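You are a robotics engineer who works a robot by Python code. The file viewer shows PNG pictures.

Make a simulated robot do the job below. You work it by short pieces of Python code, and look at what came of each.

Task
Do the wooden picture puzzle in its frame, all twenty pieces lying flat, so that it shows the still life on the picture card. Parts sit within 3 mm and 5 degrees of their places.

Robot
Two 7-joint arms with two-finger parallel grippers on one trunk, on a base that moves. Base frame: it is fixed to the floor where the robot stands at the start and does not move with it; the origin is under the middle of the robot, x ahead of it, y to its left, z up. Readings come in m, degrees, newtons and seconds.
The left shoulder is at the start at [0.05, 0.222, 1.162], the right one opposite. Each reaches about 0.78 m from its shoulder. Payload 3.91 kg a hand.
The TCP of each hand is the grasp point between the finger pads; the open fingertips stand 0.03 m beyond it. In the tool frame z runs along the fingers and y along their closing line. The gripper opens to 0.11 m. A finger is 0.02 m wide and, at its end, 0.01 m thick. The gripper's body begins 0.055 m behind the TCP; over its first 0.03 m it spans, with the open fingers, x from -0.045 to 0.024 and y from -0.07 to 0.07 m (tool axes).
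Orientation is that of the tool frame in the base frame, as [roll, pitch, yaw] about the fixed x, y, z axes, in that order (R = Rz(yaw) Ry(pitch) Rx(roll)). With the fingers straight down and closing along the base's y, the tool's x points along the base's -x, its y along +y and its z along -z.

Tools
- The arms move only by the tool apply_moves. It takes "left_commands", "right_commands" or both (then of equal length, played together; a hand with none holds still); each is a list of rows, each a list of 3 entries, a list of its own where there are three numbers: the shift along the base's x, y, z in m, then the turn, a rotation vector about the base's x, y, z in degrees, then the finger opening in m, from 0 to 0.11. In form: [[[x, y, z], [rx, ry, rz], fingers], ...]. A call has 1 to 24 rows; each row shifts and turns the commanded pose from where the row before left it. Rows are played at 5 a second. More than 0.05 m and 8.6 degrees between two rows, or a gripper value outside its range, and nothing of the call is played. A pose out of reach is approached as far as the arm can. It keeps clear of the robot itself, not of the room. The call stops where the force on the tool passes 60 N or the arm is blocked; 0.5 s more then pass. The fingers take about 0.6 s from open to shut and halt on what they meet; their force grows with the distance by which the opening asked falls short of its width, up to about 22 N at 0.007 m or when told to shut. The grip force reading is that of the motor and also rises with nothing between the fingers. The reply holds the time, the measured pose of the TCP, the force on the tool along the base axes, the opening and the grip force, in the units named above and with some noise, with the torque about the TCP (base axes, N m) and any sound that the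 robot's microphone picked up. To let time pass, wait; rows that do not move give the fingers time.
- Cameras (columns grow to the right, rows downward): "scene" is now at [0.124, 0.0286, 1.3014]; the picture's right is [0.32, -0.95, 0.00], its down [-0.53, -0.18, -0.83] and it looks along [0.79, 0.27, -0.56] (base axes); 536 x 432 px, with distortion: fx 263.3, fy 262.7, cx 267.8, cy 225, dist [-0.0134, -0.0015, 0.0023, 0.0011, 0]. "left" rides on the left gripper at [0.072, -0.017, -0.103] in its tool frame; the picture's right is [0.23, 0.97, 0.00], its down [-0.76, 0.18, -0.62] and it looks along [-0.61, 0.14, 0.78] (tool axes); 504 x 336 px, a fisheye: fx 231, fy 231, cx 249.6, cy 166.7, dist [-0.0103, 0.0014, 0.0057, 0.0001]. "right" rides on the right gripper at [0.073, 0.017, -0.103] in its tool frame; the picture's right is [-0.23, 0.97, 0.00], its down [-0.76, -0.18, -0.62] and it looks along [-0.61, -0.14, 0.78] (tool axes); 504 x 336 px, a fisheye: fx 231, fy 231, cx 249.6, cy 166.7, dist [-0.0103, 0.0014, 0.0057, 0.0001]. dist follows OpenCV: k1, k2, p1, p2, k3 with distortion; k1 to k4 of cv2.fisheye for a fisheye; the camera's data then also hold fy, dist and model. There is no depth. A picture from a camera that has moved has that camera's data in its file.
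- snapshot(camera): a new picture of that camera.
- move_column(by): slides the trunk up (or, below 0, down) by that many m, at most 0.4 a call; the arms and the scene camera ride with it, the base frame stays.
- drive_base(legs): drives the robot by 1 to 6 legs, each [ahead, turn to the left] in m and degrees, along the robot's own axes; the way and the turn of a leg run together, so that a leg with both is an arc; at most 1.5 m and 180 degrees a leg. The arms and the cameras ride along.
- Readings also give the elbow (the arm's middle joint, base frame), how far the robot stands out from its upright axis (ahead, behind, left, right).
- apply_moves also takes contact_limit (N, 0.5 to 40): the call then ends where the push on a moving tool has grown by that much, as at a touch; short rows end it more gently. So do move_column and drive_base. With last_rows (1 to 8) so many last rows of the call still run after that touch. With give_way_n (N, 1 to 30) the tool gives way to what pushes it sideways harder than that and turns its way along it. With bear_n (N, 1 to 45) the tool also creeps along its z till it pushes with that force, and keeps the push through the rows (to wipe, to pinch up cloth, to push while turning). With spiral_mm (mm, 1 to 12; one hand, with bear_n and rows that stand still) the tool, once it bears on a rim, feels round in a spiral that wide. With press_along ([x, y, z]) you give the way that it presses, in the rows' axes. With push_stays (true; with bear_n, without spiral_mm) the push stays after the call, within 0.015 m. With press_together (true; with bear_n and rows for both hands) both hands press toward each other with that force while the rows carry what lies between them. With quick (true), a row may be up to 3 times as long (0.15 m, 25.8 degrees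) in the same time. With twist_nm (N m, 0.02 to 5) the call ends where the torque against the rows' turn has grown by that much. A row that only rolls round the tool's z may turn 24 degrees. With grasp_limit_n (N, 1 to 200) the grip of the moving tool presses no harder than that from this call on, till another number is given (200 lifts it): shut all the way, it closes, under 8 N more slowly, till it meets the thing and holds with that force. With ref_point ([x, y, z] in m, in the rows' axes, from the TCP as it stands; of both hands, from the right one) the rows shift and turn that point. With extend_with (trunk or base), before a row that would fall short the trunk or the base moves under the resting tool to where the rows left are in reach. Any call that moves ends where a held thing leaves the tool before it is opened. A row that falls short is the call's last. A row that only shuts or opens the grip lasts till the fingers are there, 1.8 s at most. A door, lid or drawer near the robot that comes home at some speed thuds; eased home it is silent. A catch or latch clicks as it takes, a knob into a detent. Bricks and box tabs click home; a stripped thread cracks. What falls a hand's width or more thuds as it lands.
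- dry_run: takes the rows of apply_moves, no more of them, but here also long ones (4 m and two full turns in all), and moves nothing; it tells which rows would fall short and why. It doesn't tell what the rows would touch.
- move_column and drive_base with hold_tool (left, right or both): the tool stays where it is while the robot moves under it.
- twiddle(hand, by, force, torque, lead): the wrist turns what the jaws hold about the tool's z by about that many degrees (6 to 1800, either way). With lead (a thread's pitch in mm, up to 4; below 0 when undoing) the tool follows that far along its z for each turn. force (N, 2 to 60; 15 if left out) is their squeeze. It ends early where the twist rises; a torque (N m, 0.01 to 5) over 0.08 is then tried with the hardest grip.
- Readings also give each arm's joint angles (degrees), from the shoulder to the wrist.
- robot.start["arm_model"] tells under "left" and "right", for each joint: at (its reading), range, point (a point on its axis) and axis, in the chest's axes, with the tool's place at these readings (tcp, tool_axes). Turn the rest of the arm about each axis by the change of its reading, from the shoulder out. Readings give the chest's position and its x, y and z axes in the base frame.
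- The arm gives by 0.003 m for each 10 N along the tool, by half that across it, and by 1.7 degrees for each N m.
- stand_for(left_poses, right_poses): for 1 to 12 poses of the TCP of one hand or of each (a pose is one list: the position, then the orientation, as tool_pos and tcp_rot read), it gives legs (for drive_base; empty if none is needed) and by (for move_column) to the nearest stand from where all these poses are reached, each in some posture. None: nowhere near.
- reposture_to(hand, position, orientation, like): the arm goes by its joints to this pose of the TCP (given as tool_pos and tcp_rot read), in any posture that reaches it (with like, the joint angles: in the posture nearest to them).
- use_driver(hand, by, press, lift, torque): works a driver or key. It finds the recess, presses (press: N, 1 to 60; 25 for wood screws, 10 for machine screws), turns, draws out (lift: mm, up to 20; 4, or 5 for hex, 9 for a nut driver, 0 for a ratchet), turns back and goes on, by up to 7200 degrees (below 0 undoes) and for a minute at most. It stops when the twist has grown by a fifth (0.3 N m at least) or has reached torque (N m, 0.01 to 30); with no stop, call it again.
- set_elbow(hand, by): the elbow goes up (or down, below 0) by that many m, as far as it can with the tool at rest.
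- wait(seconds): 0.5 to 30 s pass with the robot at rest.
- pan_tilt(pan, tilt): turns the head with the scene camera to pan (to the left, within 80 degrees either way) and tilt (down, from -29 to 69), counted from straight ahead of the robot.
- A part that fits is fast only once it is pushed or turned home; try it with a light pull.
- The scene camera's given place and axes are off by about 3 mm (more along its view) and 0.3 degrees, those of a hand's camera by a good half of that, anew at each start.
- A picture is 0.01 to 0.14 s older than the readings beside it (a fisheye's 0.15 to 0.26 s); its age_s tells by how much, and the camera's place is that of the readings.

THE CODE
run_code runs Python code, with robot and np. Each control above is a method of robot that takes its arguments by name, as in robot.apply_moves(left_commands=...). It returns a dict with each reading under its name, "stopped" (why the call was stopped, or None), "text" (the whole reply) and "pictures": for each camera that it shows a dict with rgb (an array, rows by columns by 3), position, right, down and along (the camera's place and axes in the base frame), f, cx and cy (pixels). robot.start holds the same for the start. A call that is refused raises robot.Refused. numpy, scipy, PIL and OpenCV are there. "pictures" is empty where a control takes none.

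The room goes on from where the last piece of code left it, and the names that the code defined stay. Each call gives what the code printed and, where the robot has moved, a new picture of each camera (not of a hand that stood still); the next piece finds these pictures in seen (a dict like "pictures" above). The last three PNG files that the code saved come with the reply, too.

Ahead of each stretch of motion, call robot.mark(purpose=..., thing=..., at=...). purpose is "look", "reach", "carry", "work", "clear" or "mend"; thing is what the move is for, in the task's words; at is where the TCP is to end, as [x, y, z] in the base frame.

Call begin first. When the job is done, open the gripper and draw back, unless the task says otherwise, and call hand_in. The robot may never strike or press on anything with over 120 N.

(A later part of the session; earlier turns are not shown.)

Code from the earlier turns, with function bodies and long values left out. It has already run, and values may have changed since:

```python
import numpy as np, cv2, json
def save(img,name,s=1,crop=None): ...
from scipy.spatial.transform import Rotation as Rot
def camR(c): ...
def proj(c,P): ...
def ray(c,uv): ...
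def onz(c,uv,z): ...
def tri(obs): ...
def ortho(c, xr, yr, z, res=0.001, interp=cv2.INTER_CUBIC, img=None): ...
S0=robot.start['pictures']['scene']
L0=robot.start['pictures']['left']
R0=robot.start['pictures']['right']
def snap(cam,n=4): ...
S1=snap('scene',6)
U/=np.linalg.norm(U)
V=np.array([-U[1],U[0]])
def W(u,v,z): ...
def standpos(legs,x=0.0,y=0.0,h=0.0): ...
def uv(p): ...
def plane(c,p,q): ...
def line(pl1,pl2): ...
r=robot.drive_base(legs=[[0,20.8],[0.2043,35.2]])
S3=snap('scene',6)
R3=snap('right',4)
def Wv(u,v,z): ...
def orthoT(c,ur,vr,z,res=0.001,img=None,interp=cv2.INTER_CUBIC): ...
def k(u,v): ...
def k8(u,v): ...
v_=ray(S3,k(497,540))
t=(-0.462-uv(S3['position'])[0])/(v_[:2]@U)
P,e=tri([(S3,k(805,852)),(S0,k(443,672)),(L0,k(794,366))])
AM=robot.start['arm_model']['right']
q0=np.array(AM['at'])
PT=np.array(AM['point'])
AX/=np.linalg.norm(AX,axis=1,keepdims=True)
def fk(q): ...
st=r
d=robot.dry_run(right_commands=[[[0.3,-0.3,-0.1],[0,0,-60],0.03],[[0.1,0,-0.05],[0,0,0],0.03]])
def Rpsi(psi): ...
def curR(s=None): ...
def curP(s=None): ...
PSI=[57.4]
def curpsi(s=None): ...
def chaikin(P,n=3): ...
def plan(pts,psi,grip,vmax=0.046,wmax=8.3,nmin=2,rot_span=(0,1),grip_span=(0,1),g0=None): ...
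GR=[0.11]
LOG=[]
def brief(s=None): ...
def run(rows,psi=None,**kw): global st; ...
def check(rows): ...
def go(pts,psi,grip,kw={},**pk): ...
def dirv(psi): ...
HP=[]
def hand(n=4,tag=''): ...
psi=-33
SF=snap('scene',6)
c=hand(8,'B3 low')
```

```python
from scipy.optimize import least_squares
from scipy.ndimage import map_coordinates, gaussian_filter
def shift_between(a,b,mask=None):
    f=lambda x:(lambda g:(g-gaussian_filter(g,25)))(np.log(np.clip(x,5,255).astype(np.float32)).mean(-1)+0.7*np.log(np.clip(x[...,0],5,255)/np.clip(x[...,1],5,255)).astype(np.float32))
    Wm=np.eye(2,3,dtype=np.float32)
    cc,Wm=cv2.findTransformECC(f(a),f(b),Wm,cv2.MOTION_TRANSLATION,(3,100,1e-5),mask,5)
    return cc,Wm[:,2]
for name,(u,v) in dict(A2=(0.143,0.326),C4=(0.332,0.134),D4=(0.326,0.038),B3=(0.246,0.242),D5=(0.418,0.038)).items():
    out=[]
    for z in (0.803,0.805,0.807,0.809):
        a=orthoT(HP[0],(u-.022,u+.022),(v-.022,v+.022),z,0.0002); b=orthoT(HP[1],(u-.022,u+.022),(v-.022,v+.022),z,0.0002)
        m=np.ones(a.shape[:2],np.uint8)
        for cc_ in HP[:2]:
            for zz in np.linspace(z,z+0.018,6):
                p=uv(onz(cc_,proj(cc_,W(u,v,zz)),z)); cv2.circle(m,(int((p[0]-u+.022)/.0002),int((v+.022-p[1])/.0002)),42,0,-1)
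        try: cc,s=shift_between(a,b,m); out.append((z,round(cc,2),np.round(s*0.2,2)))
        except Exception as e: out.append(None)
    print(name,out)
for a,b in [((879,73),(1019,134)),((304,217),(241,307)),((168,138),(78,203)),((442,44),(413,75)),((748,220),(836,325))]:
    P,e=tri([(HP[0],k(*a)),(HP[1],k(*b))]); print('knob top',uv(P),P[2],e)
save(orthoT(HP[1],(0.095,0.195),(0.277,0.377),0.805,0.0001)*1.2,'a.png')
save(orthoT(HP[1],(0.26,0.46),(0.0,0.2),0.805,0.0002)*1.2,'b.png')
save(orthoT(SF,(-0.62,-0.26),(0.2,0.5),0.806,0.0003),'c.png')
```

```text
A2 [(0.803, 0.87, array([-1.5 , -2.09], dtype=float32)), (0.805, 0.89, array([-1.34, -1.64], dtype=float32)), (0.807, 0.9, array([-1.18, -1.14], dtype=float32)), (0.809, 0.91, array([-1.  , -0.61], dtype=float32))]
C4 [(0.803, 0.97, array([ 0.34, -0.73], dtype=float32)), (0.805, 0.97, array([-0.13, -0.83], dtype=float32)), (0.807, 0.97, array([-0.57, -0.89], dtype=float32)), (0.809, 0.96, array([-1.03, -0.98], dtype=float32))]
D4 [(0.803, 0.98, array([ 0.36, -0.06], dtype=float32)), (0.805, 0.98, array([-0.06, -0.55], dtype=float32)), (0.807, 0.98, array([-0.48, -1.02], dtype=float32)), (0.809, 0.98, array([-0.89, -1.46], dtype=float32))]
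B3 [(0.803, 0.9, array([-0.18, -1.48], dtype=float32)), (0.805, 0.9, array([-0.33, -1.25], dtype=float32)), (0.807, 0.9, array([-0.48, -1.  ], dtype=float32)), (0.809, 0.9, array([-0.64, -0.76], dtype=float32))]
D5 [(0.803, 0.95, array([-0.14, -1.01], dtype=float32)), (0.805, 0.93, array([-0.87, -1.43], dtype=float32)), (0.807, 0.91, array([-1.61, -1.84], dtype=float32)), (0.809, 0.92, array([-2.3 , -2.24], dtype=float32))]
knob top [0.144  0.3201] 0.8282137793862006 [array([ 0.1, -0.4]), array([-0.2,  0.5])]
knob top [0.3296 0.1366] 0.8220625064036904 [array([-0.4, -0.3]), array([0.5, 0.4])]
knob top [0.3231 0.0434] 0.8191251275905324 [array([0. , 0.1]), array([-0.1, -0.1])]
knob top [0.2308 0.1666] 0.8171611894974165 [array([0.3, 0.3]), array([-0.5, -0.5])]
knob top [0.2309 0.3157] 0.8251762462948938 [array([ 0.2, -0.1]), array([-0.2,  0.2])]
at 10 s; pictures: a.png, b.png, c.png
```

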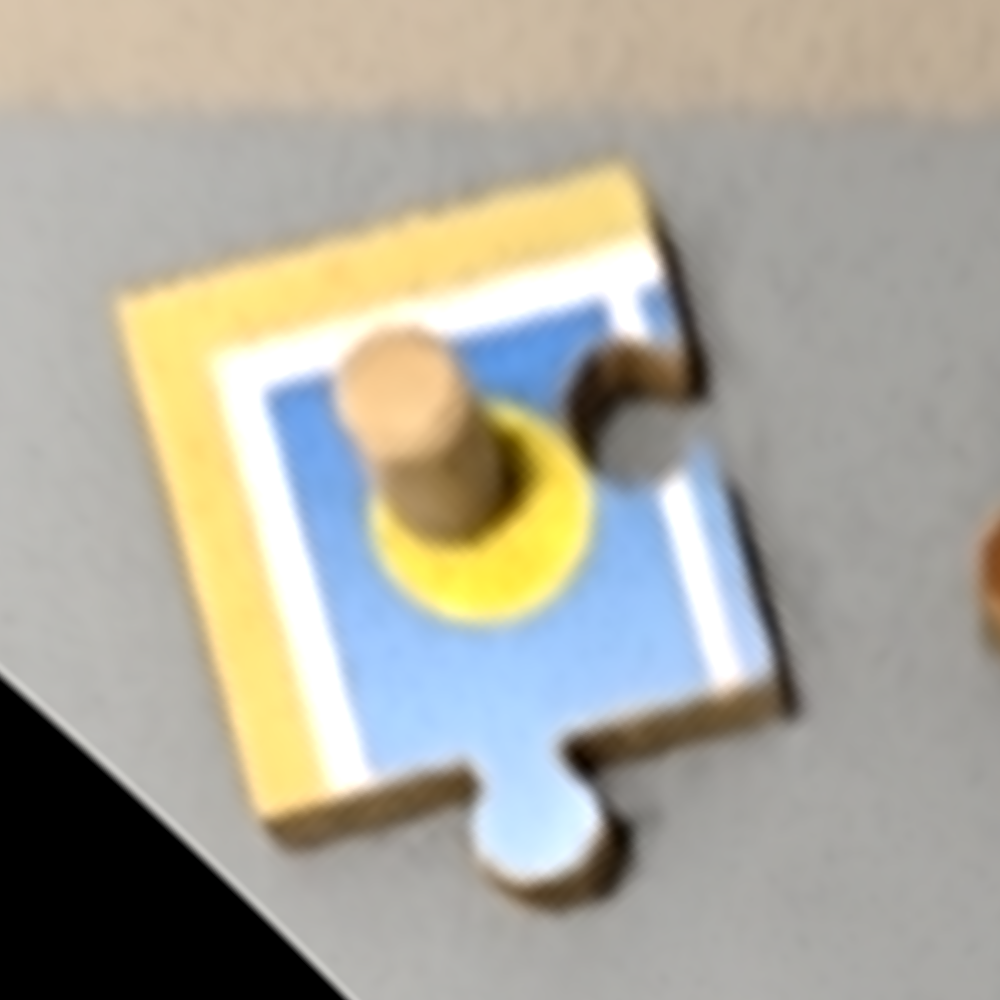

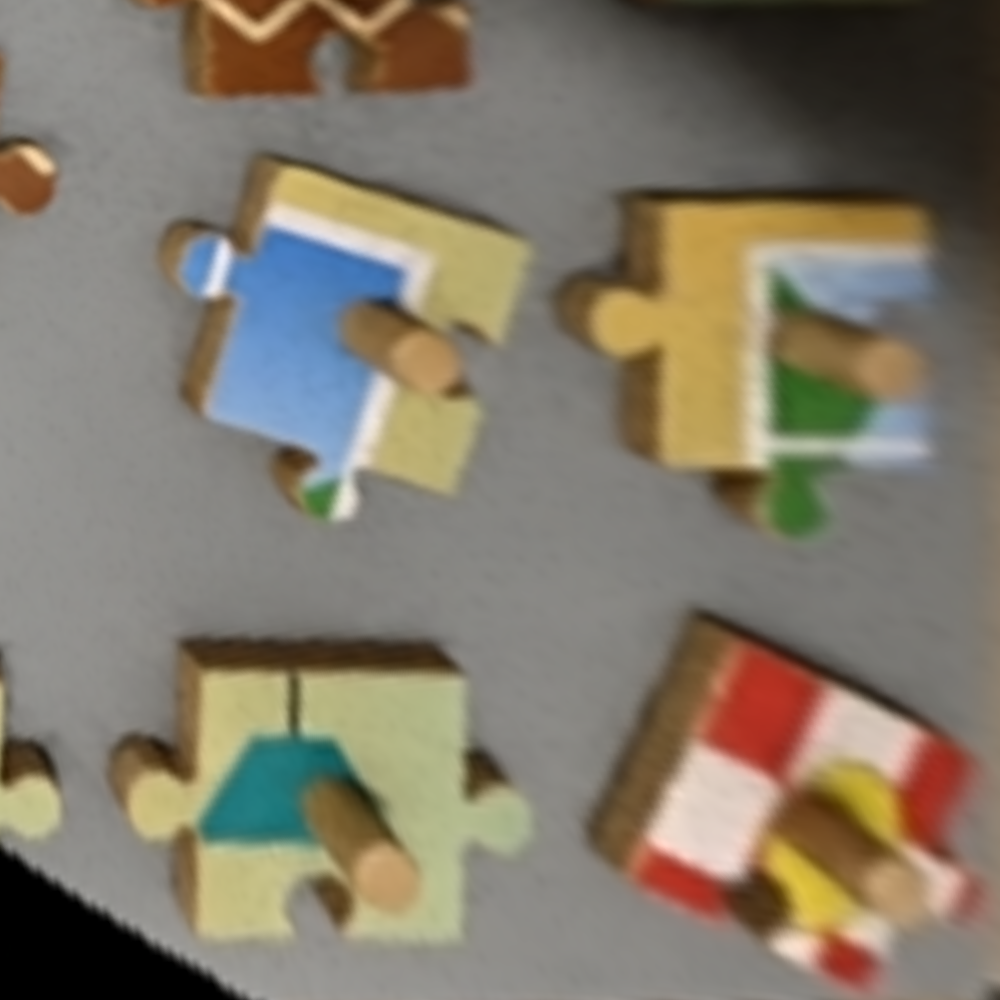

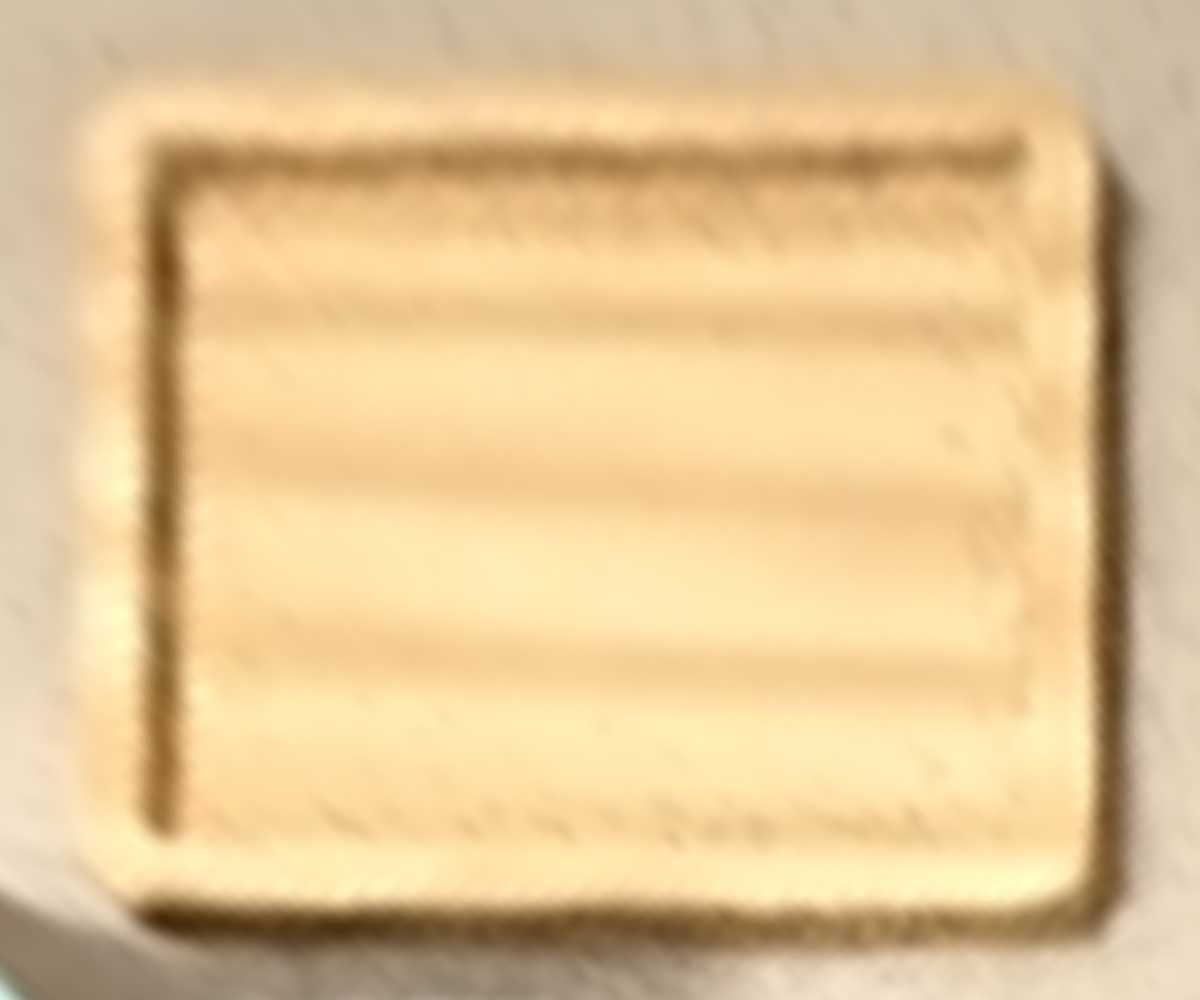

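```python
r1=robot.snapshot(camera='right'); print(r1['text'][:600])
c2=snap('right',8)
print(c2['position']-HP[1]['position'],c2['along']-HP[1]['along'],[x['age_s'] for x in c2['all']])
u,v=0.143,0.326
print(shift_between(orthoT(HP[1],(u-.04,u+.04),(v-.04,v+.04),0.806,0.0002),orthoT(c2,(u-.04,u+.04),(v-.04,v+.04),0.806,0.0002)))
print(np.std([x['rgb'].astype(float) for x in c2['all']],0).mean(), np.abs(c2['rgb']-HP[1]['rgb']).mean())
for l in LOG: print(l['right_tool_pos'],l['right_tcp_rot'])
for c in (R0,): print(Rot.from_euler('xyz',robot.start['right_tcp_rot'],degrees=True).inv().apply(c['position']-robot.start['right_tool_pos']))
for c in HP+[dict(c2,tp=curP(),tR=curR().as_matrix())]:
    print(c['tR'].T@(c['position']-c['tp']), (c['tR'].T@camR(c)).T.ravel())
save(c2['rgb']*1.3,'a.png',7,(170,30,350,200))
```

```text
taken
[0. 0. 0.] [0. 0. 0.] [0.186, 0.186, 0.186, 0.186, 0.186, 0.186, 0.186, 0.186]
(0.9999003654590336, array([0.0195, 0.0068], dtype=float32))
3.455390770439001 0.4346953
[0.7888, 0.1408, 0.9578] [179.9, -0.1, 146.9]
[0.7716, 0.1372, 0.8771] [179.9, 0.0, 146.8]
[ 0.0729  0.0178 -0.1022]
[ 0.074   0.0164 -0.103 ] [-0.228   0.9737  0.     -0.7602 -0.178  -0.6249 -0.6084 -0.1425  0.7807]
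[ 0.0708  0.0166 -0.1037] [-0.2278  0.9737  0.0024 -0.7632 -0.177  -0.6215 -0.6047 -0.1434  0.7834]
[ 0.0708  0.0166 -0.1037] [-0.2278  0.9737  0.0024 -0.7632 -0.177  -0.6215 -0.6047 -0.1434  0.7834]
at 10 s; pictures: a.png
```

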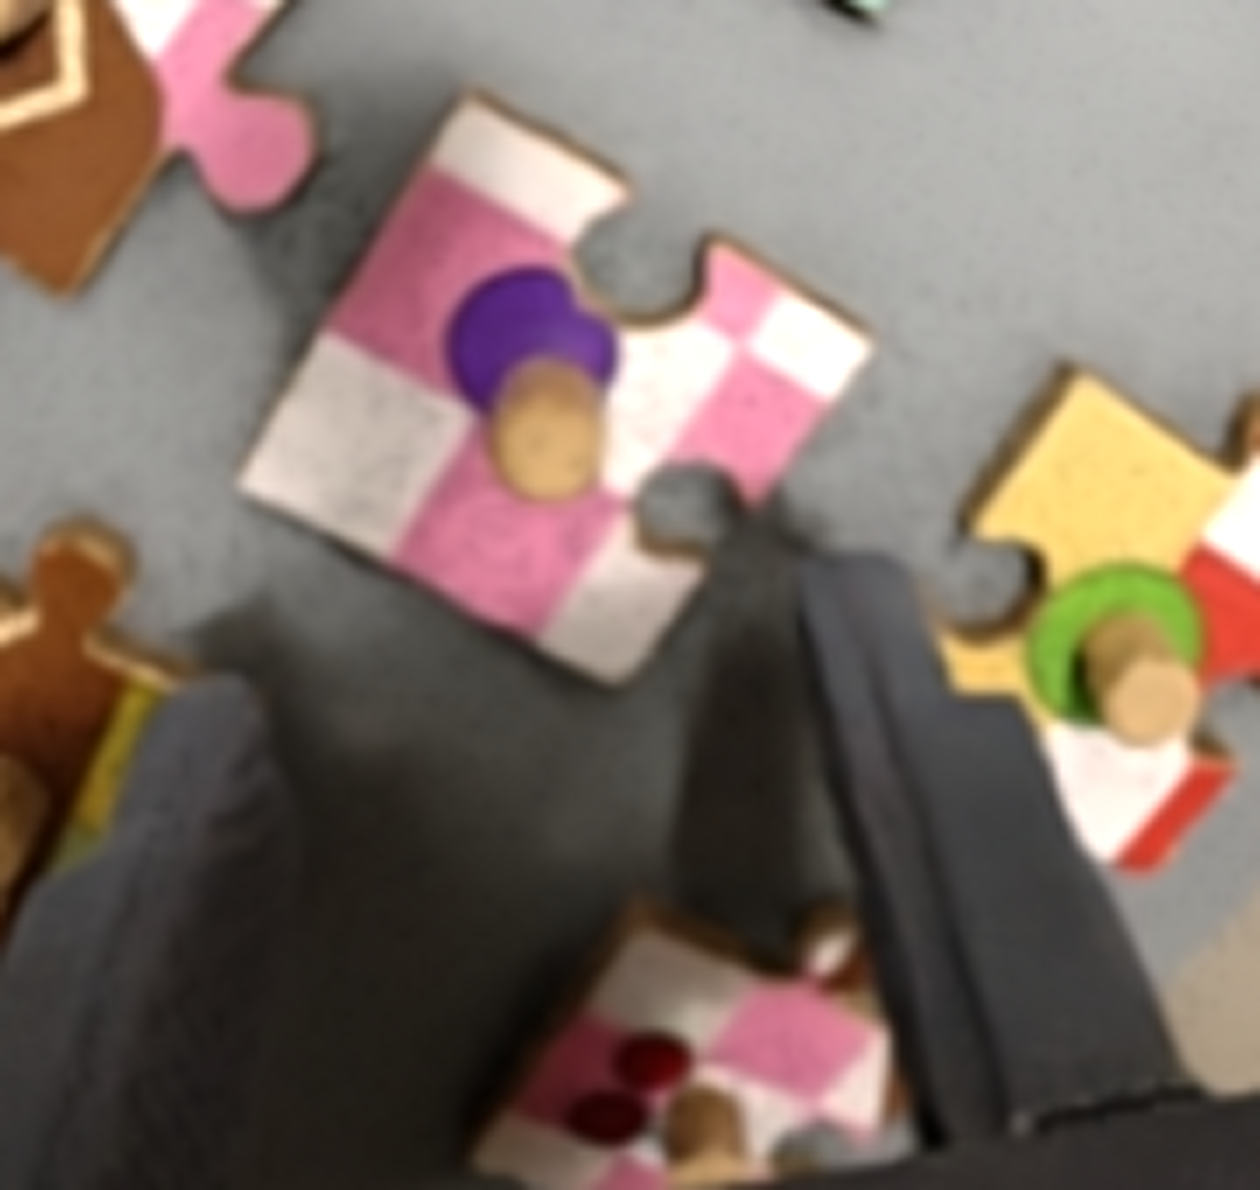

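```python
st=robot.wait(seconds=0.5); brief()
c2=hand(8,'B3 low settled')
print(st['right_tool_pos'],st['right_tcp_rot'])
print(c2['position']-HP[1]['position'],c2['along']-HP[1]['along'])
print(shift_between(orthoT(HP[1],(u-.04,u+.04),(v-.04,v+.04),0.806,0.0002),orthoT(c2,(u-.04,u+.04),(v-.04,v+.04),0.806,0.0002)))
print(shift_between(HP[1]['rgb'][10:110,130:300],c2['rgb'][10:110,130:300]))
for c in [c2]:
    print(c['tR'].T@(c['position']-c['tp']), (c['tR'].T@camR(c)).T.ravel())
for l in LOG+[st]:
    p,R_,_=fk(l['right_joint angles']); Rc=np.array(l['chest axes']).T
    print(Rc@p+l['chest position']-l['right_tool_pos'], Rot.from_matrix(Rc@R_).as_euler('xyz',degrees=True),l['right_tcp_rot'],l['chest position'],l['chest axes'])
```

```text
t 10.9 uvz [0.2553 0.2514 0.8775] psi -33.20 rp [179.9, 0.0] F [0.3, 0.8, 0.0] w 0.05 0.1 
   q [63.5, 90.2, -81.6, 95.1, -91.6, 71.9, -84.2] elbow [0.453 0.062 1.158] chestz 1.1648 stop None
[0.7715, 0.137, 0.8775] [179.9, 0.0, 146.8]
[-0.0001 -0.0002  0.0004] [-0.0002  0.     -0.0001]
(0.9123239720618013, array([-0.5622, -2.3811], dtype=float32))
(0.9863743837534441, array([0.1231, 0.8976], dtype=float32))
[ 0.0708  0.0166 -0.1037] [-0.2277  0.9737  0.0027 -0.7633 -0.1768 -0.6214 -0.6046 -0.1436  0.7835]
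[-0.0004 -0.0008  0.0004] [179.9985   0.005  146.7929] [179.9, -0.1, 146.9] [0.154, 0.1242, 1.1648] [[0.5379, 0.843, 0.0002], [-0.843, 0.5379, 0.0001], [0.0, -0.0002, 1.0]]
[ 0.0005 -0.0008  0.0015] [-179.9632   -0.0326  146.8173] [179.9, 0.0, 146.8] [0.1541, 0.1244, 1.1648] [[0.5379, 0.843, 0.0], [-0.843, 0.5379, 0.0], [0.0, 0.0, 1.0]]
[ 0.0011 -0.0009  0.0019] [179.9363   0.0112 146.8279] [179.9, 0.0, 146.8] [0.154, 0.1244, 1.1648] [[0.5379, 0.843, 0.0], [-0.843, 0.5379, 0.0], [0.0, 0.0, 1.0]]
at 11 s; pictures: scene
```

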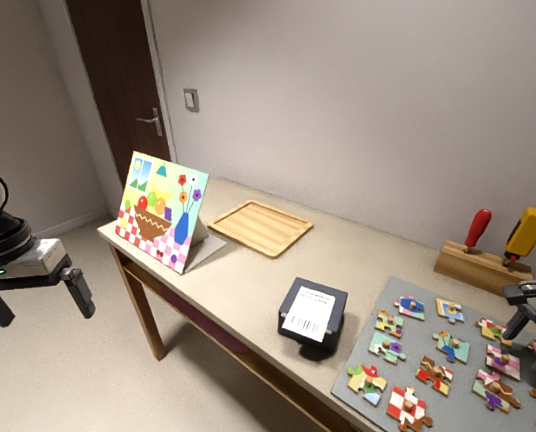

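```python
from scipy.special import erf
from scipy.optimize import minimize
ZT=0.806; TH=0.0065; KH=0.016; KR=0.0062
# edges: 0 right,1 top,2 left,3 bottom ; type +1 tab, -1 socket, 0 flat
CELL=dict(A2=(0,0),C4=(0,1),D4=(0,2),B5=(0,3),C1=(0,4),C5=(1,0),D1=(1,1),D3=(1,2),B1=(1,3),B2=(1,4),A3=(2,0),C2=(2,1),B4=(2,2),C3=(2,3),A1=(2,4),D5=(3,0),D2=(3,1),A5=(3,2),A4=(3,3),B3=(3,4))
NAME={v:n for n,v in CELL.items()}
TYP=dict(A2=[-1,0,0,1],C4=[-1,0,1,1],D4=[1,0,1,-1],B5=[1,0,-1,1],C1=[0,0,-1,1],
 C5=[1,-1,0,1],D1=[1,-1,-1,1],D3=[1,1,-1,-1],B1=[-1,-1,-1,-1],B2=[0,-1,1,1],
 A3=[1,-1,0,-1],C2=[-1,-1,-1,-1],B4=[-1,1,1,-1],C3=[-1,1,1,1],A1=[0,-1,1,1],
 D5=[-1,1,0,0],D2=[1,1,1,0],A5=[-1,1,-1,0],A4=[1,-1,1,0],B3=[0,-1,-1,0])
NB=[(0,1),(-1,0),(0,-1),(1,0)]
for n,(r_,c_) in CELL.items():
    for e in range(4):
        m=NAME.get((r_+NB[e][0],c_+NB[e][1]))
        assert (m is None and TYP[n][e]==0) or (m and TYP[n][e]==-TYP[m][(e+2)%4]!=0),(n,e)
POSE={n:[u,v,t] for n,(u,v,t) in dict(A1=(0.066,0.278,-79),A2=(0.1415,0.3265,15),A3=(0.234,0.318,181),A4=(0.327,0.319,1),A5=(0.432,0.306,0),
 B1=(0.036,0.204,97),B2=(0.162,0.222,-3),B3=(0.2455,0.2425,0),B4=(0.328,0.207,1),B5=(0.419,0.226,180),
 C1=(0.047,0.139,90),C2=(0.141,0.137,180),C3=(0.231,0.166,173),C4=(0.333,0.134,-18),C5=(0.420,0.132,-90),
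 D1=(0.043,0.045,180),D2=(0.112,0.044,-90),D3=(0.232,0.042,-90),D4=(0.326,0.039,0),D5=(0.42,0.037,-117)).items()}
MAT0={n:list(p) for n,p in POSE.items()}
HALF=26.5
# per edge: offset along the edge (ccw tangent), head radius, head centre distance from the edge, neck half width
SH={n:np.array([[0,6.4,7.3,4.4] if t>0 else [0,7.0,6.6,5.0] for t in TYP[n]],float) for n in CELL}
def rot2(t): t=np.radians(t); return np.array([[np.cos(t),-np.sin(t)],[np.sin(t),np.cos(t)]])
def edge_pts(typ,sh,h,ds=0.8,gapc=1.5):
    # local: x outward, y along; returns pts, normals, kind(0 straight,1 head)
    P=[];N=[];K=[]
    t,r,d,nw=sh
    ys=np.arange(-h+gapc,h-gapc+1e-6,ds)
    if typ: ys=ys[np.abs(ys-t)>nw+gapc+(0.8 if typ>0 else 0)]
    P+= [(h,y) for y in ys]; N+=[(1,0)]*len(ys); K+=[0]*len(ys)
    if typ:
        for a in np.radians(np.linspace(-118,118,33)):
            P.append((h+typ*(d+r*np.cos(a)),t+r*np.sin(a))); N.append((np.cos(a),typ*np.sin(a))); K.append(1)
    return np.array(P),np.array(N),np.array(K)
def outline(n,h=None,ds=0.8):
    h=h or HALF; P=[];N=[];E=[];K=[]
    for e in range(4):
        p,nn,kk=edge_pts(TYP[n][e],SH[n][e],h,ds); R=rot2(90*e)
        P.append(p@R.T);N.append(nn@R.T);E.append(np.full(len(p),e));K.append(kk)
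    return np.vstack(P),np.vstack(N),np.concatenate(E),np.concatenate(K)
def polygon(n,h=None):
    h=h or HALF; P=[]
    for e in range(4):
        typ=TYP[n][e]; t,r,d,nw=SH[n][e]; p=[(h,-h)]
        if typ:
            a0=np.pi-np.arcsin(min(nw/r,1)); p.append((h,t-nw))
            p+=[(h+typ*(d+r*np.cos(a)),t+r*np.sin(a)) for a in np.linspace(-a0,a0,28)]; p.append((h,t+nw))
        P.append(np.array(p)@rot2(90*e).T)
    return np.vstack(P)
def toT(pose,p): return np.array(pose[:2])+1e-3*np.asarray(p)@rot2(pose[2]).T
def PW(q,z): return Wv(q[...,0],q[...,1],z)
CAMT=dict(HP[2]); CAMT['position']=np.array([0.073,0.017,-0.103]); CAMT['right']=np.array([-0.228,0.9737,0.001]); CAMT['down']=np.array([-0.7617,-0.178,-0.623]); CAMT['along']=np.array([-0.6066,-0.1425,0.782])
def hull_fill(m,pp,val=1):
    cv2.fillConvexPoly(m,cv2.convexHull((pp*16).astype(np.int32)),val,shift=4)
def handmask(w,grow=2):
    m=np.zeros((336,504),np.uint8)
    for s in (-1,1):
        hull_fill(m,proj(CAMT,np.array([[x,s*(w/2+y),z] for x in (-.0105,.0105) for y in (-0.001,.010) for z in (0.0305,0.0)])))
        hull_fill(m,proj(CAMT,np.array([[x*(1+(0.016-z)*7),s*(w/2+y),z] for x in (-.0115,.0115) for y in (-0.001,.0185) for z in (0.016,-0.06)])))
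    cv2.fillPoly(m,[np.array([(0,336),(60,262),(95,218),(150,211),(250,202),(320,190),(396,175),(418,186),(430,225),(504,336)],np.int32)],1)
    yy,xx=np.mgrid[:336,:504]; m[np.hypot(xx-249.6,yy-166.7)>246]=1; m[:2]=1
    return cv2.dilate(m,np.ones((2*grow+1,2*grow+1),np.uint8))
def knobmask(c,m,u,v,z,grow=0.0008):
    a=np.linspace(0,2*np.pi,16,endpoint=False); q=np.stack([u+(KR+grow)*np.cos(a),v+(KR+grow)*np.sin(a)],-1)
    hull_fill(m,np.vstack([proj(c,PW(q,z)),proj(c,PW(q,z+KH+0.001))]))
EG=np.arange(-3,3.001,0.1)
def Phi(x): return 0.5*(1+erf(x/np.sqrt(2)))
def samp(img,p): 
    return np.stack([map_coordinates(img[...,i],[p[...,1],p[...,0]],order=3,mode='nearest',prefilter=False) for i in range(3)],-1)
from scipy.ndimage import spline_filter
def spl(c):
    if '_s' not in c: c['_s']=np.stack([spline_filter(c['rgb'][...,i].astype(float),3) for i in range(3)],-1)
    return c['_s']
SIG=0.62
def profiles(c,q,nn,z,mask,rng=1.5,th=None,seam=None):
    """q: points (table coords, m), nn outward normals. returns cost curves over offsets e (mm) and valid flags"""
    th=TH if th is None else th
    cu=uv(c['position']); H=c['position'][2]-z
    d=(q-cu)/(H+th); w=np.maximum(0,-(nn*d).sum(1))*th*1e3
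    if seam is not None: w=np.where(seam>0,seam,w)
    tt=np.stack([-nn[:,1],nn[:,0]],-1)
    p0=proj(c,PW(q,z)); jn=proj(c,PW(q+1e-3*nn,z))-p0; jt=proj(c,PW(q+1e-3*tt,z))-p0
    ppm=np.abs(jn[:,0]*jt[:,1]-jn[:,1]*jt[:,0])/np.linalg.norm(jt,axis=1); sg=SIG/ppm
    lo=-(rng*0.6+2.2*sg); hi=w+rng*0.6+2.2*sg
    S=lo[:,None]+(hi-lo)[:,None]*np.linspace(0,1,25)[None]
    pp=proj(c,PW(q[:,None]+1e-3*S[...,None]*nn[:,None],z))
    I=samp(spl(c),pp)
    ix=np.clip(np.round(pp[...,0]).astype(int),0,mask.shape[1]-1); iy=np.clip(np.round(pp[...,1]).astype(int),0,mask.shape[0]-1)
    ok=(mask[iy,ix].sum(1)==0)
    eg=np.linspace(-rng,rng,31)
    X=(S[:,None,:]-eg[None,:,None])/sg[:,None,None]
    A=1-Phi(X); C=Phi(X-(w/sg)[:,None,None]); B=1-A-C
    D=np.stack([A,B,C],-1)
    lum=I.mean((1,2))
    b0=np.array([1.0,0.72,0.42])[None]*np.minimum(lum,150)[:,None]*0.75
    lam=0.03
    G=np.einsum('nesi,nesj->neij',D,D); G[...,1,1]+=lam; G+=1e-6*np.eye(3)
    Y=np.einsum('nesi,nsk->neik',D,I); Y[:,:,1,:]+=lam*b0[:,None]
    co=np.linalg.solve(G,Y)
    res=((np.einsum('nesi,neik->nesk',D,co)-I[:,None])**2).sum((2,3))+lam*((co[:,:,1]-b0[:,None])**2).sum(-1)
    cost=np.log(res/25+3*(0.022*lum[:,None]+1)**2)
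    return eg,cost-cost.min(1,keepdims=True),ok,sg
def cost_at(eg,cost,e):
    x=np.clip((e-eg[0])/(eg[1]-eg[0]),0,len(eg)-1.0001); i=x.astype(int); f=x-i; r=np.arange(len(e))
    return cost[r,i]*(1-f)+cost[r,i+1]*f
def solve_lin(eg,cost,J,prior=None,x0=None):
    prior=np.zeros(J.shape[1]) if prior is None else prior
    f=lambda x:cost_at(eg,cost,J@x).sum()+(prior*x*x).sum()
    x=np.zeros(J.shape[1]) if x0 is None else x0.copy()
    for bw in (0.5,0.3,0.18,0.12):
        bw=bw*eg[-1]/1.5
        cs=cv2.GaussianBlur(cost,(0,1),bw/(eg[1]-eg[0]),borderType=cv2.BORDER_REPLICATE) if bw>0 else cost
        g=np.gradient(cs,eg,axis=1)
        x=minimize(lambda x:(cost_at(eg,cs,J@x).sum()+(prior*x*x).sum(),J.T@cost_at(eg,g,J@x)+2*prior*x),x,jac=True,method='BFGS',options=dict(maxiter=60)).x
    return x
def fit_piece(c,n,pose,z,mask,rngs=(3,1.5,1.2),shape=False,edges=None,size=False,sel=None):
    pose=list(pose); info={}
    for rng in rngs:
        P,N,E,K=outline(n); q=toT(pose,P); nn=N@rot2(pose[2]).T
        m=mask.copy(); knobmask(c,m,pose[0],pose[1],z)
        eg,cost,ok,sg=profiles(c,q,nn,z,m,rng)
        if edges is not None: ok&=np.isin(E,edges)
        if sel is not None: ok&=sel(q,nn)
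        if ok.sum()<15: return pose,dict(n=int(ok.sum()))
        cols=[nn[:,0],nn[:,1],(P[:,0]*N[:,1]-P[:,1]*N[:,0])/26.]; pr=[.02,.02,.02]; idx=[]
        if size: cols.append((P*N).sum(1)/26.5); pr.append(0.02)
        if shape:
            for e in range(4):
                if TYP[n][e]:
                    on=(E==e)&(K==1); Nl=N@rot2(90*e)
                    cols+= [on*Nl[:,1],on*TYP[n][e]*1.0,on*Nl[:,0]*TYP[n][e]]; pr+=[0.05,1.0,1.0]; idx.append(e)
        J=np.stack(cols,-1); x=solve_lin(eg,cost[ok],J[ok],np.array(pr))
        pose=[pose[0]+x[0]*1e-3,pose[1]+x[1]*1e-3,pose[2]+np.degrees(x[2]/26.)]
        o=4 if size else 3
        for j,e in enumerate(idx): SH[n][e,:3]+=x[o+3*j:o+3*j+3]; SH[n][e,3]+=x[o+3*j+1]*0.7
        eb=eg[cost.argmin(1)]-J@x
        info=dict(n=int(ok.sum()),mad=round(float(np.median(np.abs(eb[ok]))),2),half=round(HALF+x[3],2) if size else None,q=q,nn=nn,eb=eg[cost.argmin(1)],ok=ok,E=E,K=K,resid=eb)
    return pose,info
def view(c,items,cen,z,half=0.045,res=0.00015,gain=None,mask=None,extra=None):
    ur=(cen[0]-half,cen[0]+half); vr=(cen[1]-half,cen[1]+half)
    im=orthoT(c,ur,vr,z,res); im=np.clip(im*(gain or 235/np.percentile(im,99)),0,255).astype(np.uint8).copy()
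    if mask is not None:
        mm=orthoT(c,ur,vr,z,res,img=mask,interp=cv2.INTER_NEAREST); im[cv2.morphologyEx(mm,cv2.MORPH_GRADIENT,np.ones((2,2),np.uint8))>0]=(0,0,255)
    def px(q,zz): 
        q=uv(onz(c,proj(c,PW(q,zz)),z)); return (np.stack([(q[:,0]-ur[0])/res,(vr[1]-q[:,1])/res],-1)*16).astype(np.int32)
    for it in items:
        n,pose,zz=it[:3]; col=it[3] if len(it)>3 else (0,255,0)
        cv2.polylines(im,[px(toT(pose,polygon(n) if isinstance(n,str) else n),zz)],True,col,1,cv2.LINE_AA,4)
    return im
def tile(ims,cols):
    while len(ims)%cols: ims=ims+[np.zeros_like(ims[0])]
    return np.vstack([np.hstack(ims[i:i+cols]) for i in range(0,len(ims),cols)])
SH['A2'][0,0]=3; SH['C4'][2,0]=-3; SH['B3'][1,0]=-2
c=HP[2]; hm=handmask(c['w']); ims=[]
for n in ['B3','A2','C3','C4','D4','A3']:
    p,i=fit_piece(c,n,POSE[n],ZT,hm,rngs=(3,3,1.5,1.2),shape=True,size=True)
    print(n,np.round(p,4),i['n'],i['mad'],i['half'],'\n',np.round(SH[n][np.array(TYP[n])!=0,:3],1).tolist()); POSE[n]=p
    ims.append(view(c,[(n,p,ZT)],p,ZT,res=0.00018,mask=hm))
save(tile(ims,3),'a.png')
im=c['rgb'].copy(); im[cv2.morphologyEx(hm,cv2.MORPH_GRADIENT,np.ones((2,2),np.uint8))>0]=(0,255,0); save(im,'b.png',2.5)
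```

```text
B3 [ 0.2459  0.2441 -0.2427] 285 0.09 26.65 
 [[-2.2, 6.7, 6.0], [0.6, 7.6, 7.4]]
A2 [ 0.1399  0.3288 15.5035] 286 0.12 26.88 
 [[1.7, 6.7, 6.5], [-0.3, 6.1, 7.1]]
C3 [  0.2314   0.1667 172.8531] 249 0.17 26.8 
 [[-1.5, 7.3, 6.7], [1.6, 7.0, 5.7], [0.9, 5.7, 8.2], [-0.4, 5.9, 7.3]]
C4 [  0.3351   0.1338 -17.6399] 274 0.16 26.83 
 [[0.5, 7.0, 7.3], [-2.4, 6.1, 7.5], [0.6, 4.2, 7.3]]
D4 [ 0.3281  0.0378 -1.0218] 183 0.17 26.92 
 [[-2.6, 6.5, 7.0], [-1.4, 4.9, 8.5], [-1.9, 6.3, 5.6]]
A3 [  0.2336   0.321  182.8865] 151 0.14 26.98 
 [[-1.9, 5.8, 6.3], [1.9, 6.8, 6.7], [1.3, 6.4, 6.0]]
at 11 s; pictures: a.png, b.png
```

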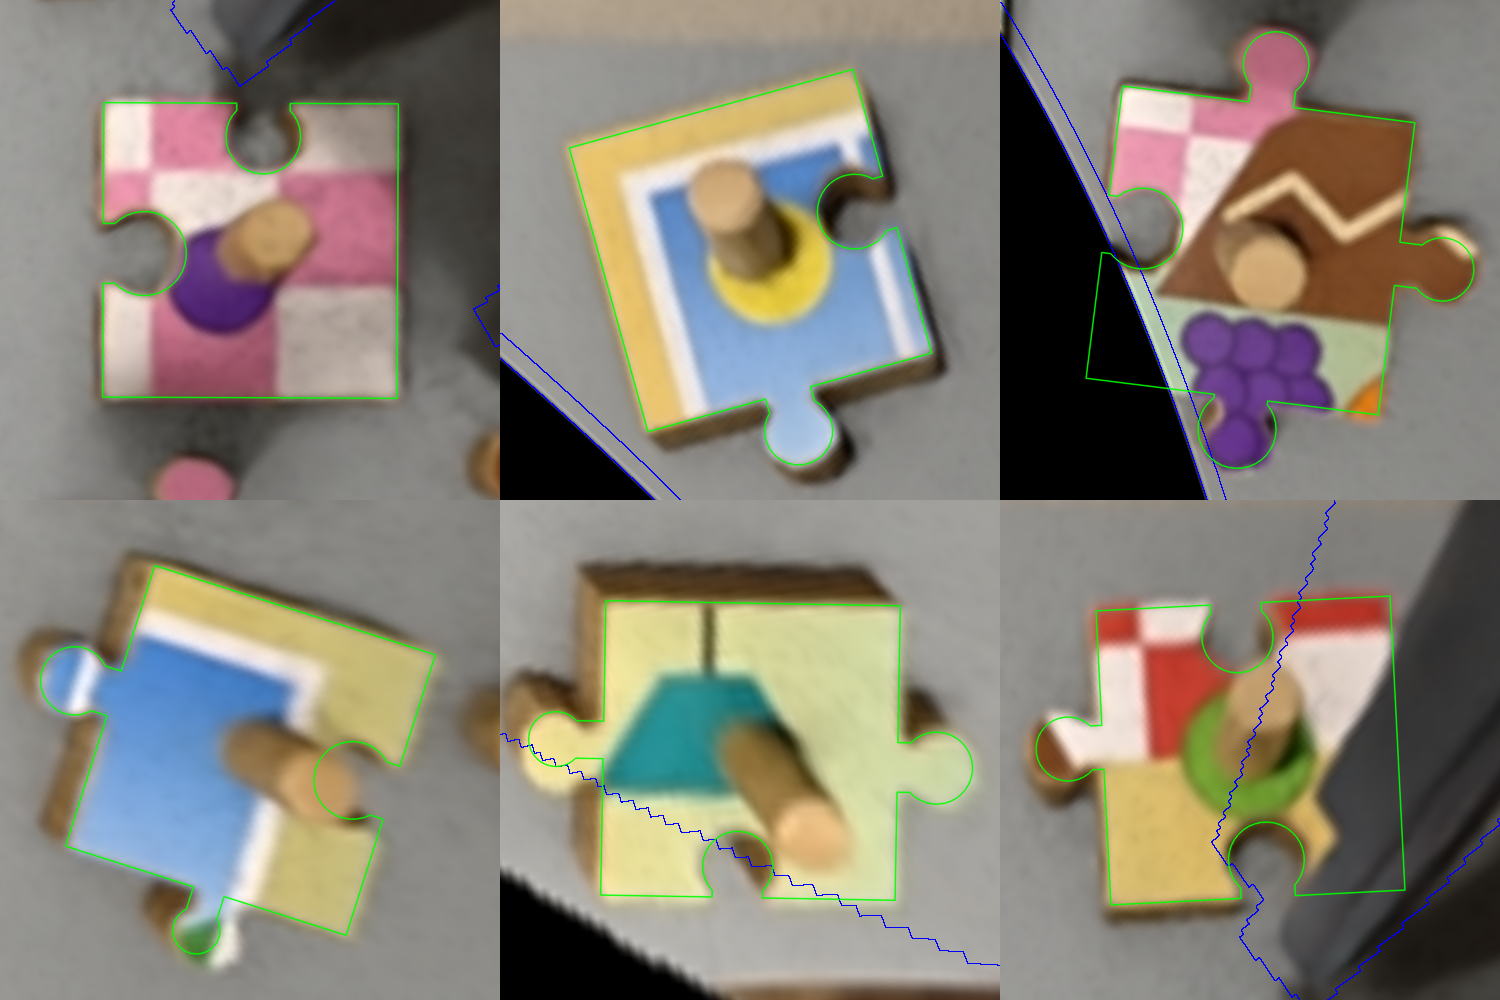

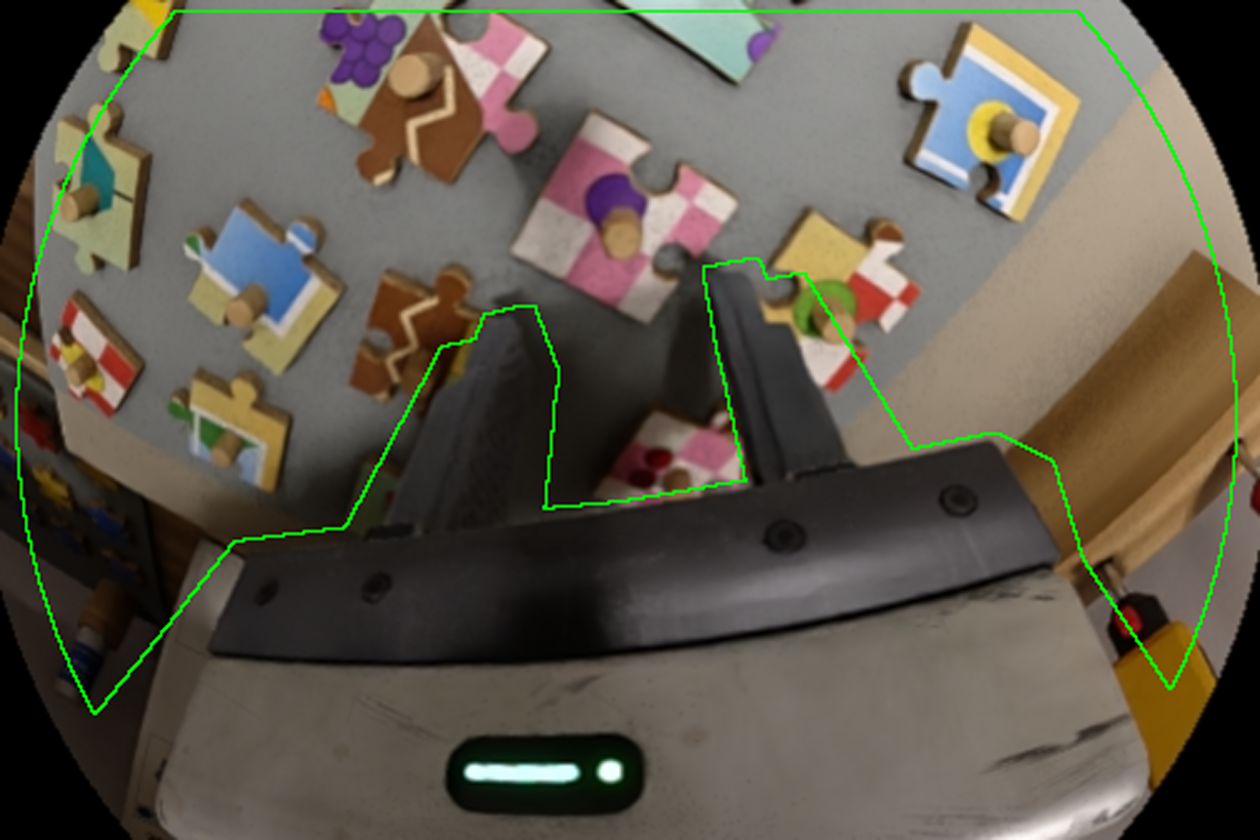

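```python
HALF=26.8
RCT=camR(CAMT)
def toolC(c):
    R=camR(c)@RCT.T; return c['position']-R@CAMT['position'],R
def settle(t=0.5):
    global st
    st=robot.wait(seconds=t); return st
def handmask(w,grow=2):
    m=np.zeros((336,504),np.uint8)
    for s in (-1,1):
        hull_fill(m,proj(CAMT,np.array([[x,s*(w/2+y),z] for x in (-.010,.010) for y in (0,.0095) for z in (0.030,0.0)])))
        hull_fill(m,proj(CAMT,np.array([[x*(1+(0.010-z)*2),s*(w/2+y),z] for x in (-.0105,.0105) for y in (0,.0155) for z in (0.010,-0.06)])))
    cv2.fillPoly(m,[np.array([(0,336),(60,262),(95,218),(150,211),(250,202),(320,190),(396,175),(418,186),(430,225),(504,336)],np.int32)],1)
    m=cv2.dilate(m,np.ones((2*grow+1,2*grow+1),np.uint8))
    yy,xx=np.mgrid[:336,:504]; m[np.hypot(xx-249.6,yy-166.7)>246]=1; m[:2]=1
    return m
c=HP[2]; tp,tR=toolC(c); print(tp-c['tp'])
tgt=PW(np.array(POSE['B3'][:2]),0.840)
goal=curP()+tgt-tp
robot.mark(purpose="reach",thing="puzzle piece with the plum",at=[float(x) for x in goal])
go([goal+[0,0,0.018],goal],psi,0.034,vmax=0.02,grip_span=(0,0.6))
run([[[0,0,0],[0,0,0],0.0],[[0,0,0],[0,0,0],0.0],[[0,0,0],[0,0,0],0.0]])
c=hand(8,'B3 gripped')
tp,tR=toolC(c); print(tp-c['tp'],tp-tgt)
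hm=handmask(c['w'])
p,i=fit_piece(c,'B3',POSE['B3'],ZT,hm,size=True); print(p,i['n'],i['mad'],i['half'])
print('in tool',tR.T@(PW(np.array(p[:2]),ZT)-tp))
save(view(c,[('B3',p,ZT)],p,ZT,res=0.0001,mask=hm),'a.png')
save(c['rgb']*1.3,'b.png',7,(170,50,350,210))
```

```text
[ 0.0013 -0.0015  0.0005]
t 11.7 uvz [0.2456 0.2435 0.8467] psi -32.60 rp [-180.0, 0.1] F [-0.9, -1.7, 13.0] w 0.034 0.1 
   q [60.2, 87.3, -83.7, 94.4, -93.4, 66.7, -82.1] elbow [0.446 0.072 1.15 ] chestz 1.1644 stop None
    ["right joints allow a turn about the tool's z of: [250.0, -90.0]"]
t 12.9 uvz [0.2455 0.2452 0.8461] psi -32.60 rp [179.8, 0.1] F [0.0, -1.1, 12.0] w 0.0108 21.7 
   q [60.2, 87.3, -83.6, 94.4, -93.4, 66.7, -82.1] elbow [0.446 0.072 1.15 ] chestz 1.1643 stop None
    ["right joints allow a turn about the tool's z of: [250.0, -90.0]"]
[ 0.0007 -0.0005 -0.001 ] [0.0016 0.0002 0.0051]
[np.float64(0.24858665563268806), np.float64(0.2435308653965792), np.float64(1.6751563815948005)] 160 0.15 26.99
in tool [-0.0001 -0.0036  0.0391]
at 13 s; pictures: scene, right, a.png, b.png
```

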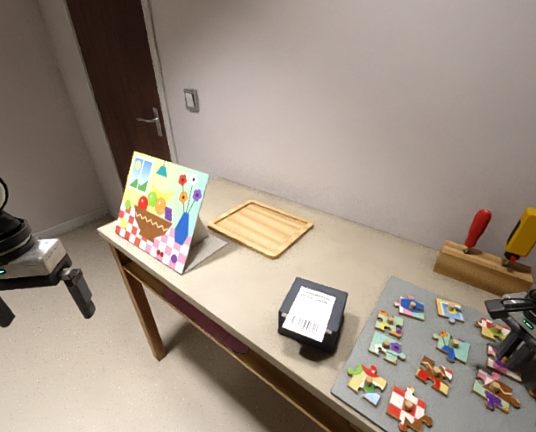

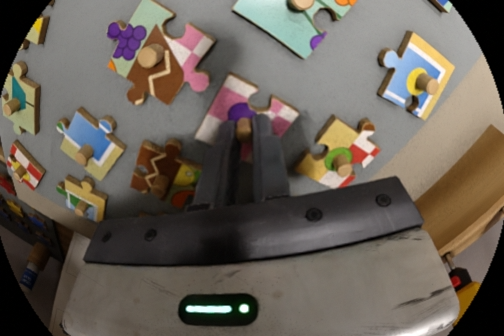

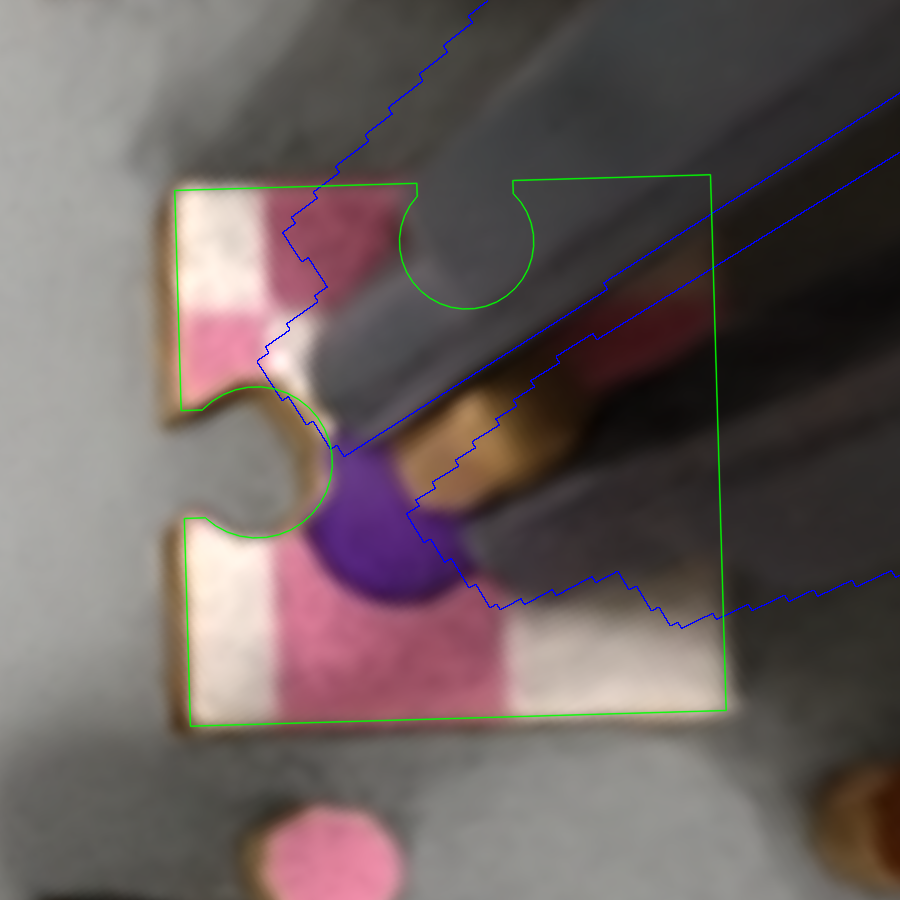

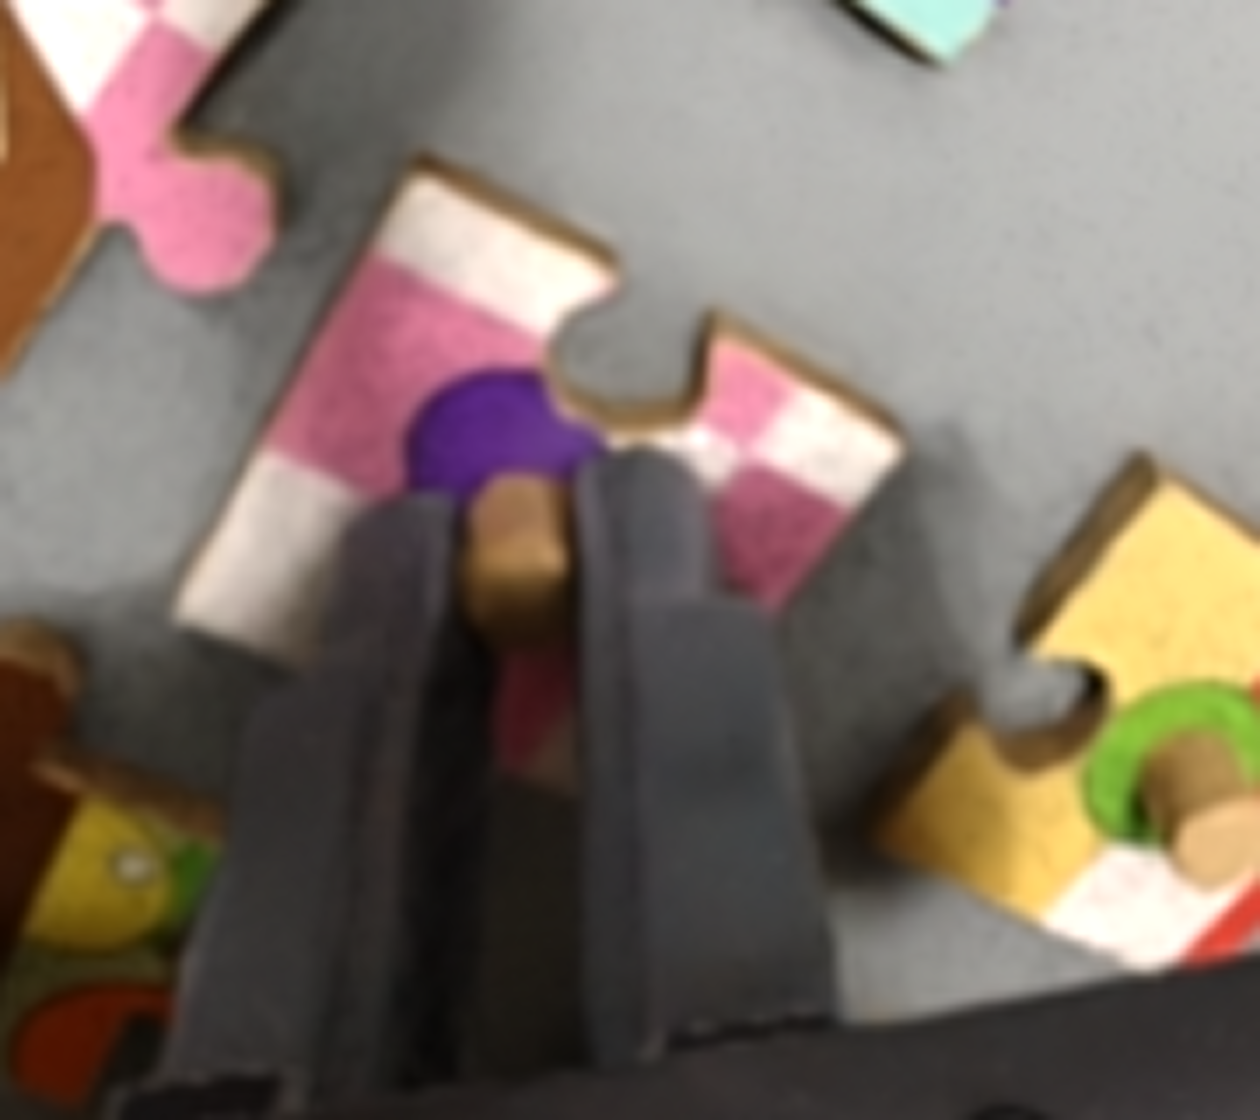

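```python
def tipfit(pl,pr,w):
    a=ray(CAMT,pl); b=ray(CAMT,pr)
    # points cam+s*a and cam+t*b differ by (0,w,0)
    s,t=np.linalg.lstsq(np.stack([-a,b],1),[0,w,0],rcond=None)[0]
    return CAMT['position']+s*a,CAMT['position']+t*b
save(np.hstack([cv2.resize(R3['rgb'][120:180,130:190]*1.8,None,fx=10,fy=10,interpolation=cv2.INTER_CUBIC),cv2.resize(R3['rgb'][90:150,315:375]*1.8,None,fx=10,fy=10,interpolation=cv2.INTER_CUBIC)]),'a.png')
save(np.hstack([cv2.resize(HP[2]['rgb'][115:175,165:225]*1.8,None,fx=10,fy=10,interpolation=cv2.INTER_CUBIC),cv2.resize(HP[2]['rgb'][95:155,270:330]*1.8,None,fx=10,fy=10,interpolation=cv2.INTER_CUBIC)]),'b.png')
print(tipfit((163,137),(330,102),0.11))
for n in ['A2','C3','C4','A3','D4']:
    for z in (0.806,0.812):
        p2,i2=fit_piece(HP[2],n,list(uv(onz(HP[2],proj(HP[2],PW(np.array(POSE[n][:2]),ZT)),z)))+[POSE[n][2]],z,handmask(0.05),size=True)
        p3,i3=fit_piece(HP[3],n,p2,z,handmask(0.011),rngs=(3,3,1.5,1.2),size=True)
        print(n,z,np.round((np.array(p3)-p2)*[1e3,1e3,1],2),i2['half'],i3['half'],i3['mad'])
S4=snap('scene',6); save(S4['rgb']*1.3,'c.png',8,(436,290,536,410))
```

```text
(array([ 0.0125, -0.057 ,  0.0241]), array([0.0124, 0.053 , 0.024 ]))
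A2 0.806 [-0.4   2.44  0.13] 26.88 27.15 0.12
A2 0.812 [-0.45  1.15  0.18] 26.06 26.12 0.21
C3 0.806 [ 0.55  0.27 -0.1 ] 26.87 27.02 0.21
C3 0.812 [-0.13  0.58  0.02] 26.11 26.18 0.22
C4 0.806 [1.4  0.21 0.  ] 26.87 27.04 0.16
C4 0.812 [-0.34  0.34 -0.04] 26.16 25.99 0.29
A3 0.806 [0.51 2.58 0.26] 27.0 27.12 0.21
A3 0.812 [-0.25  1.33  0.48] 26.23 26.22 0.18
D4 0.806 [ 1.38 -0.61  0.14] 26.96 27.11 0.17
D4 0.812 [-0.3   0.67 -0.43] 26.13 26.11 0.22
at 13 s; pictures: a.png, b.png, c.png
```

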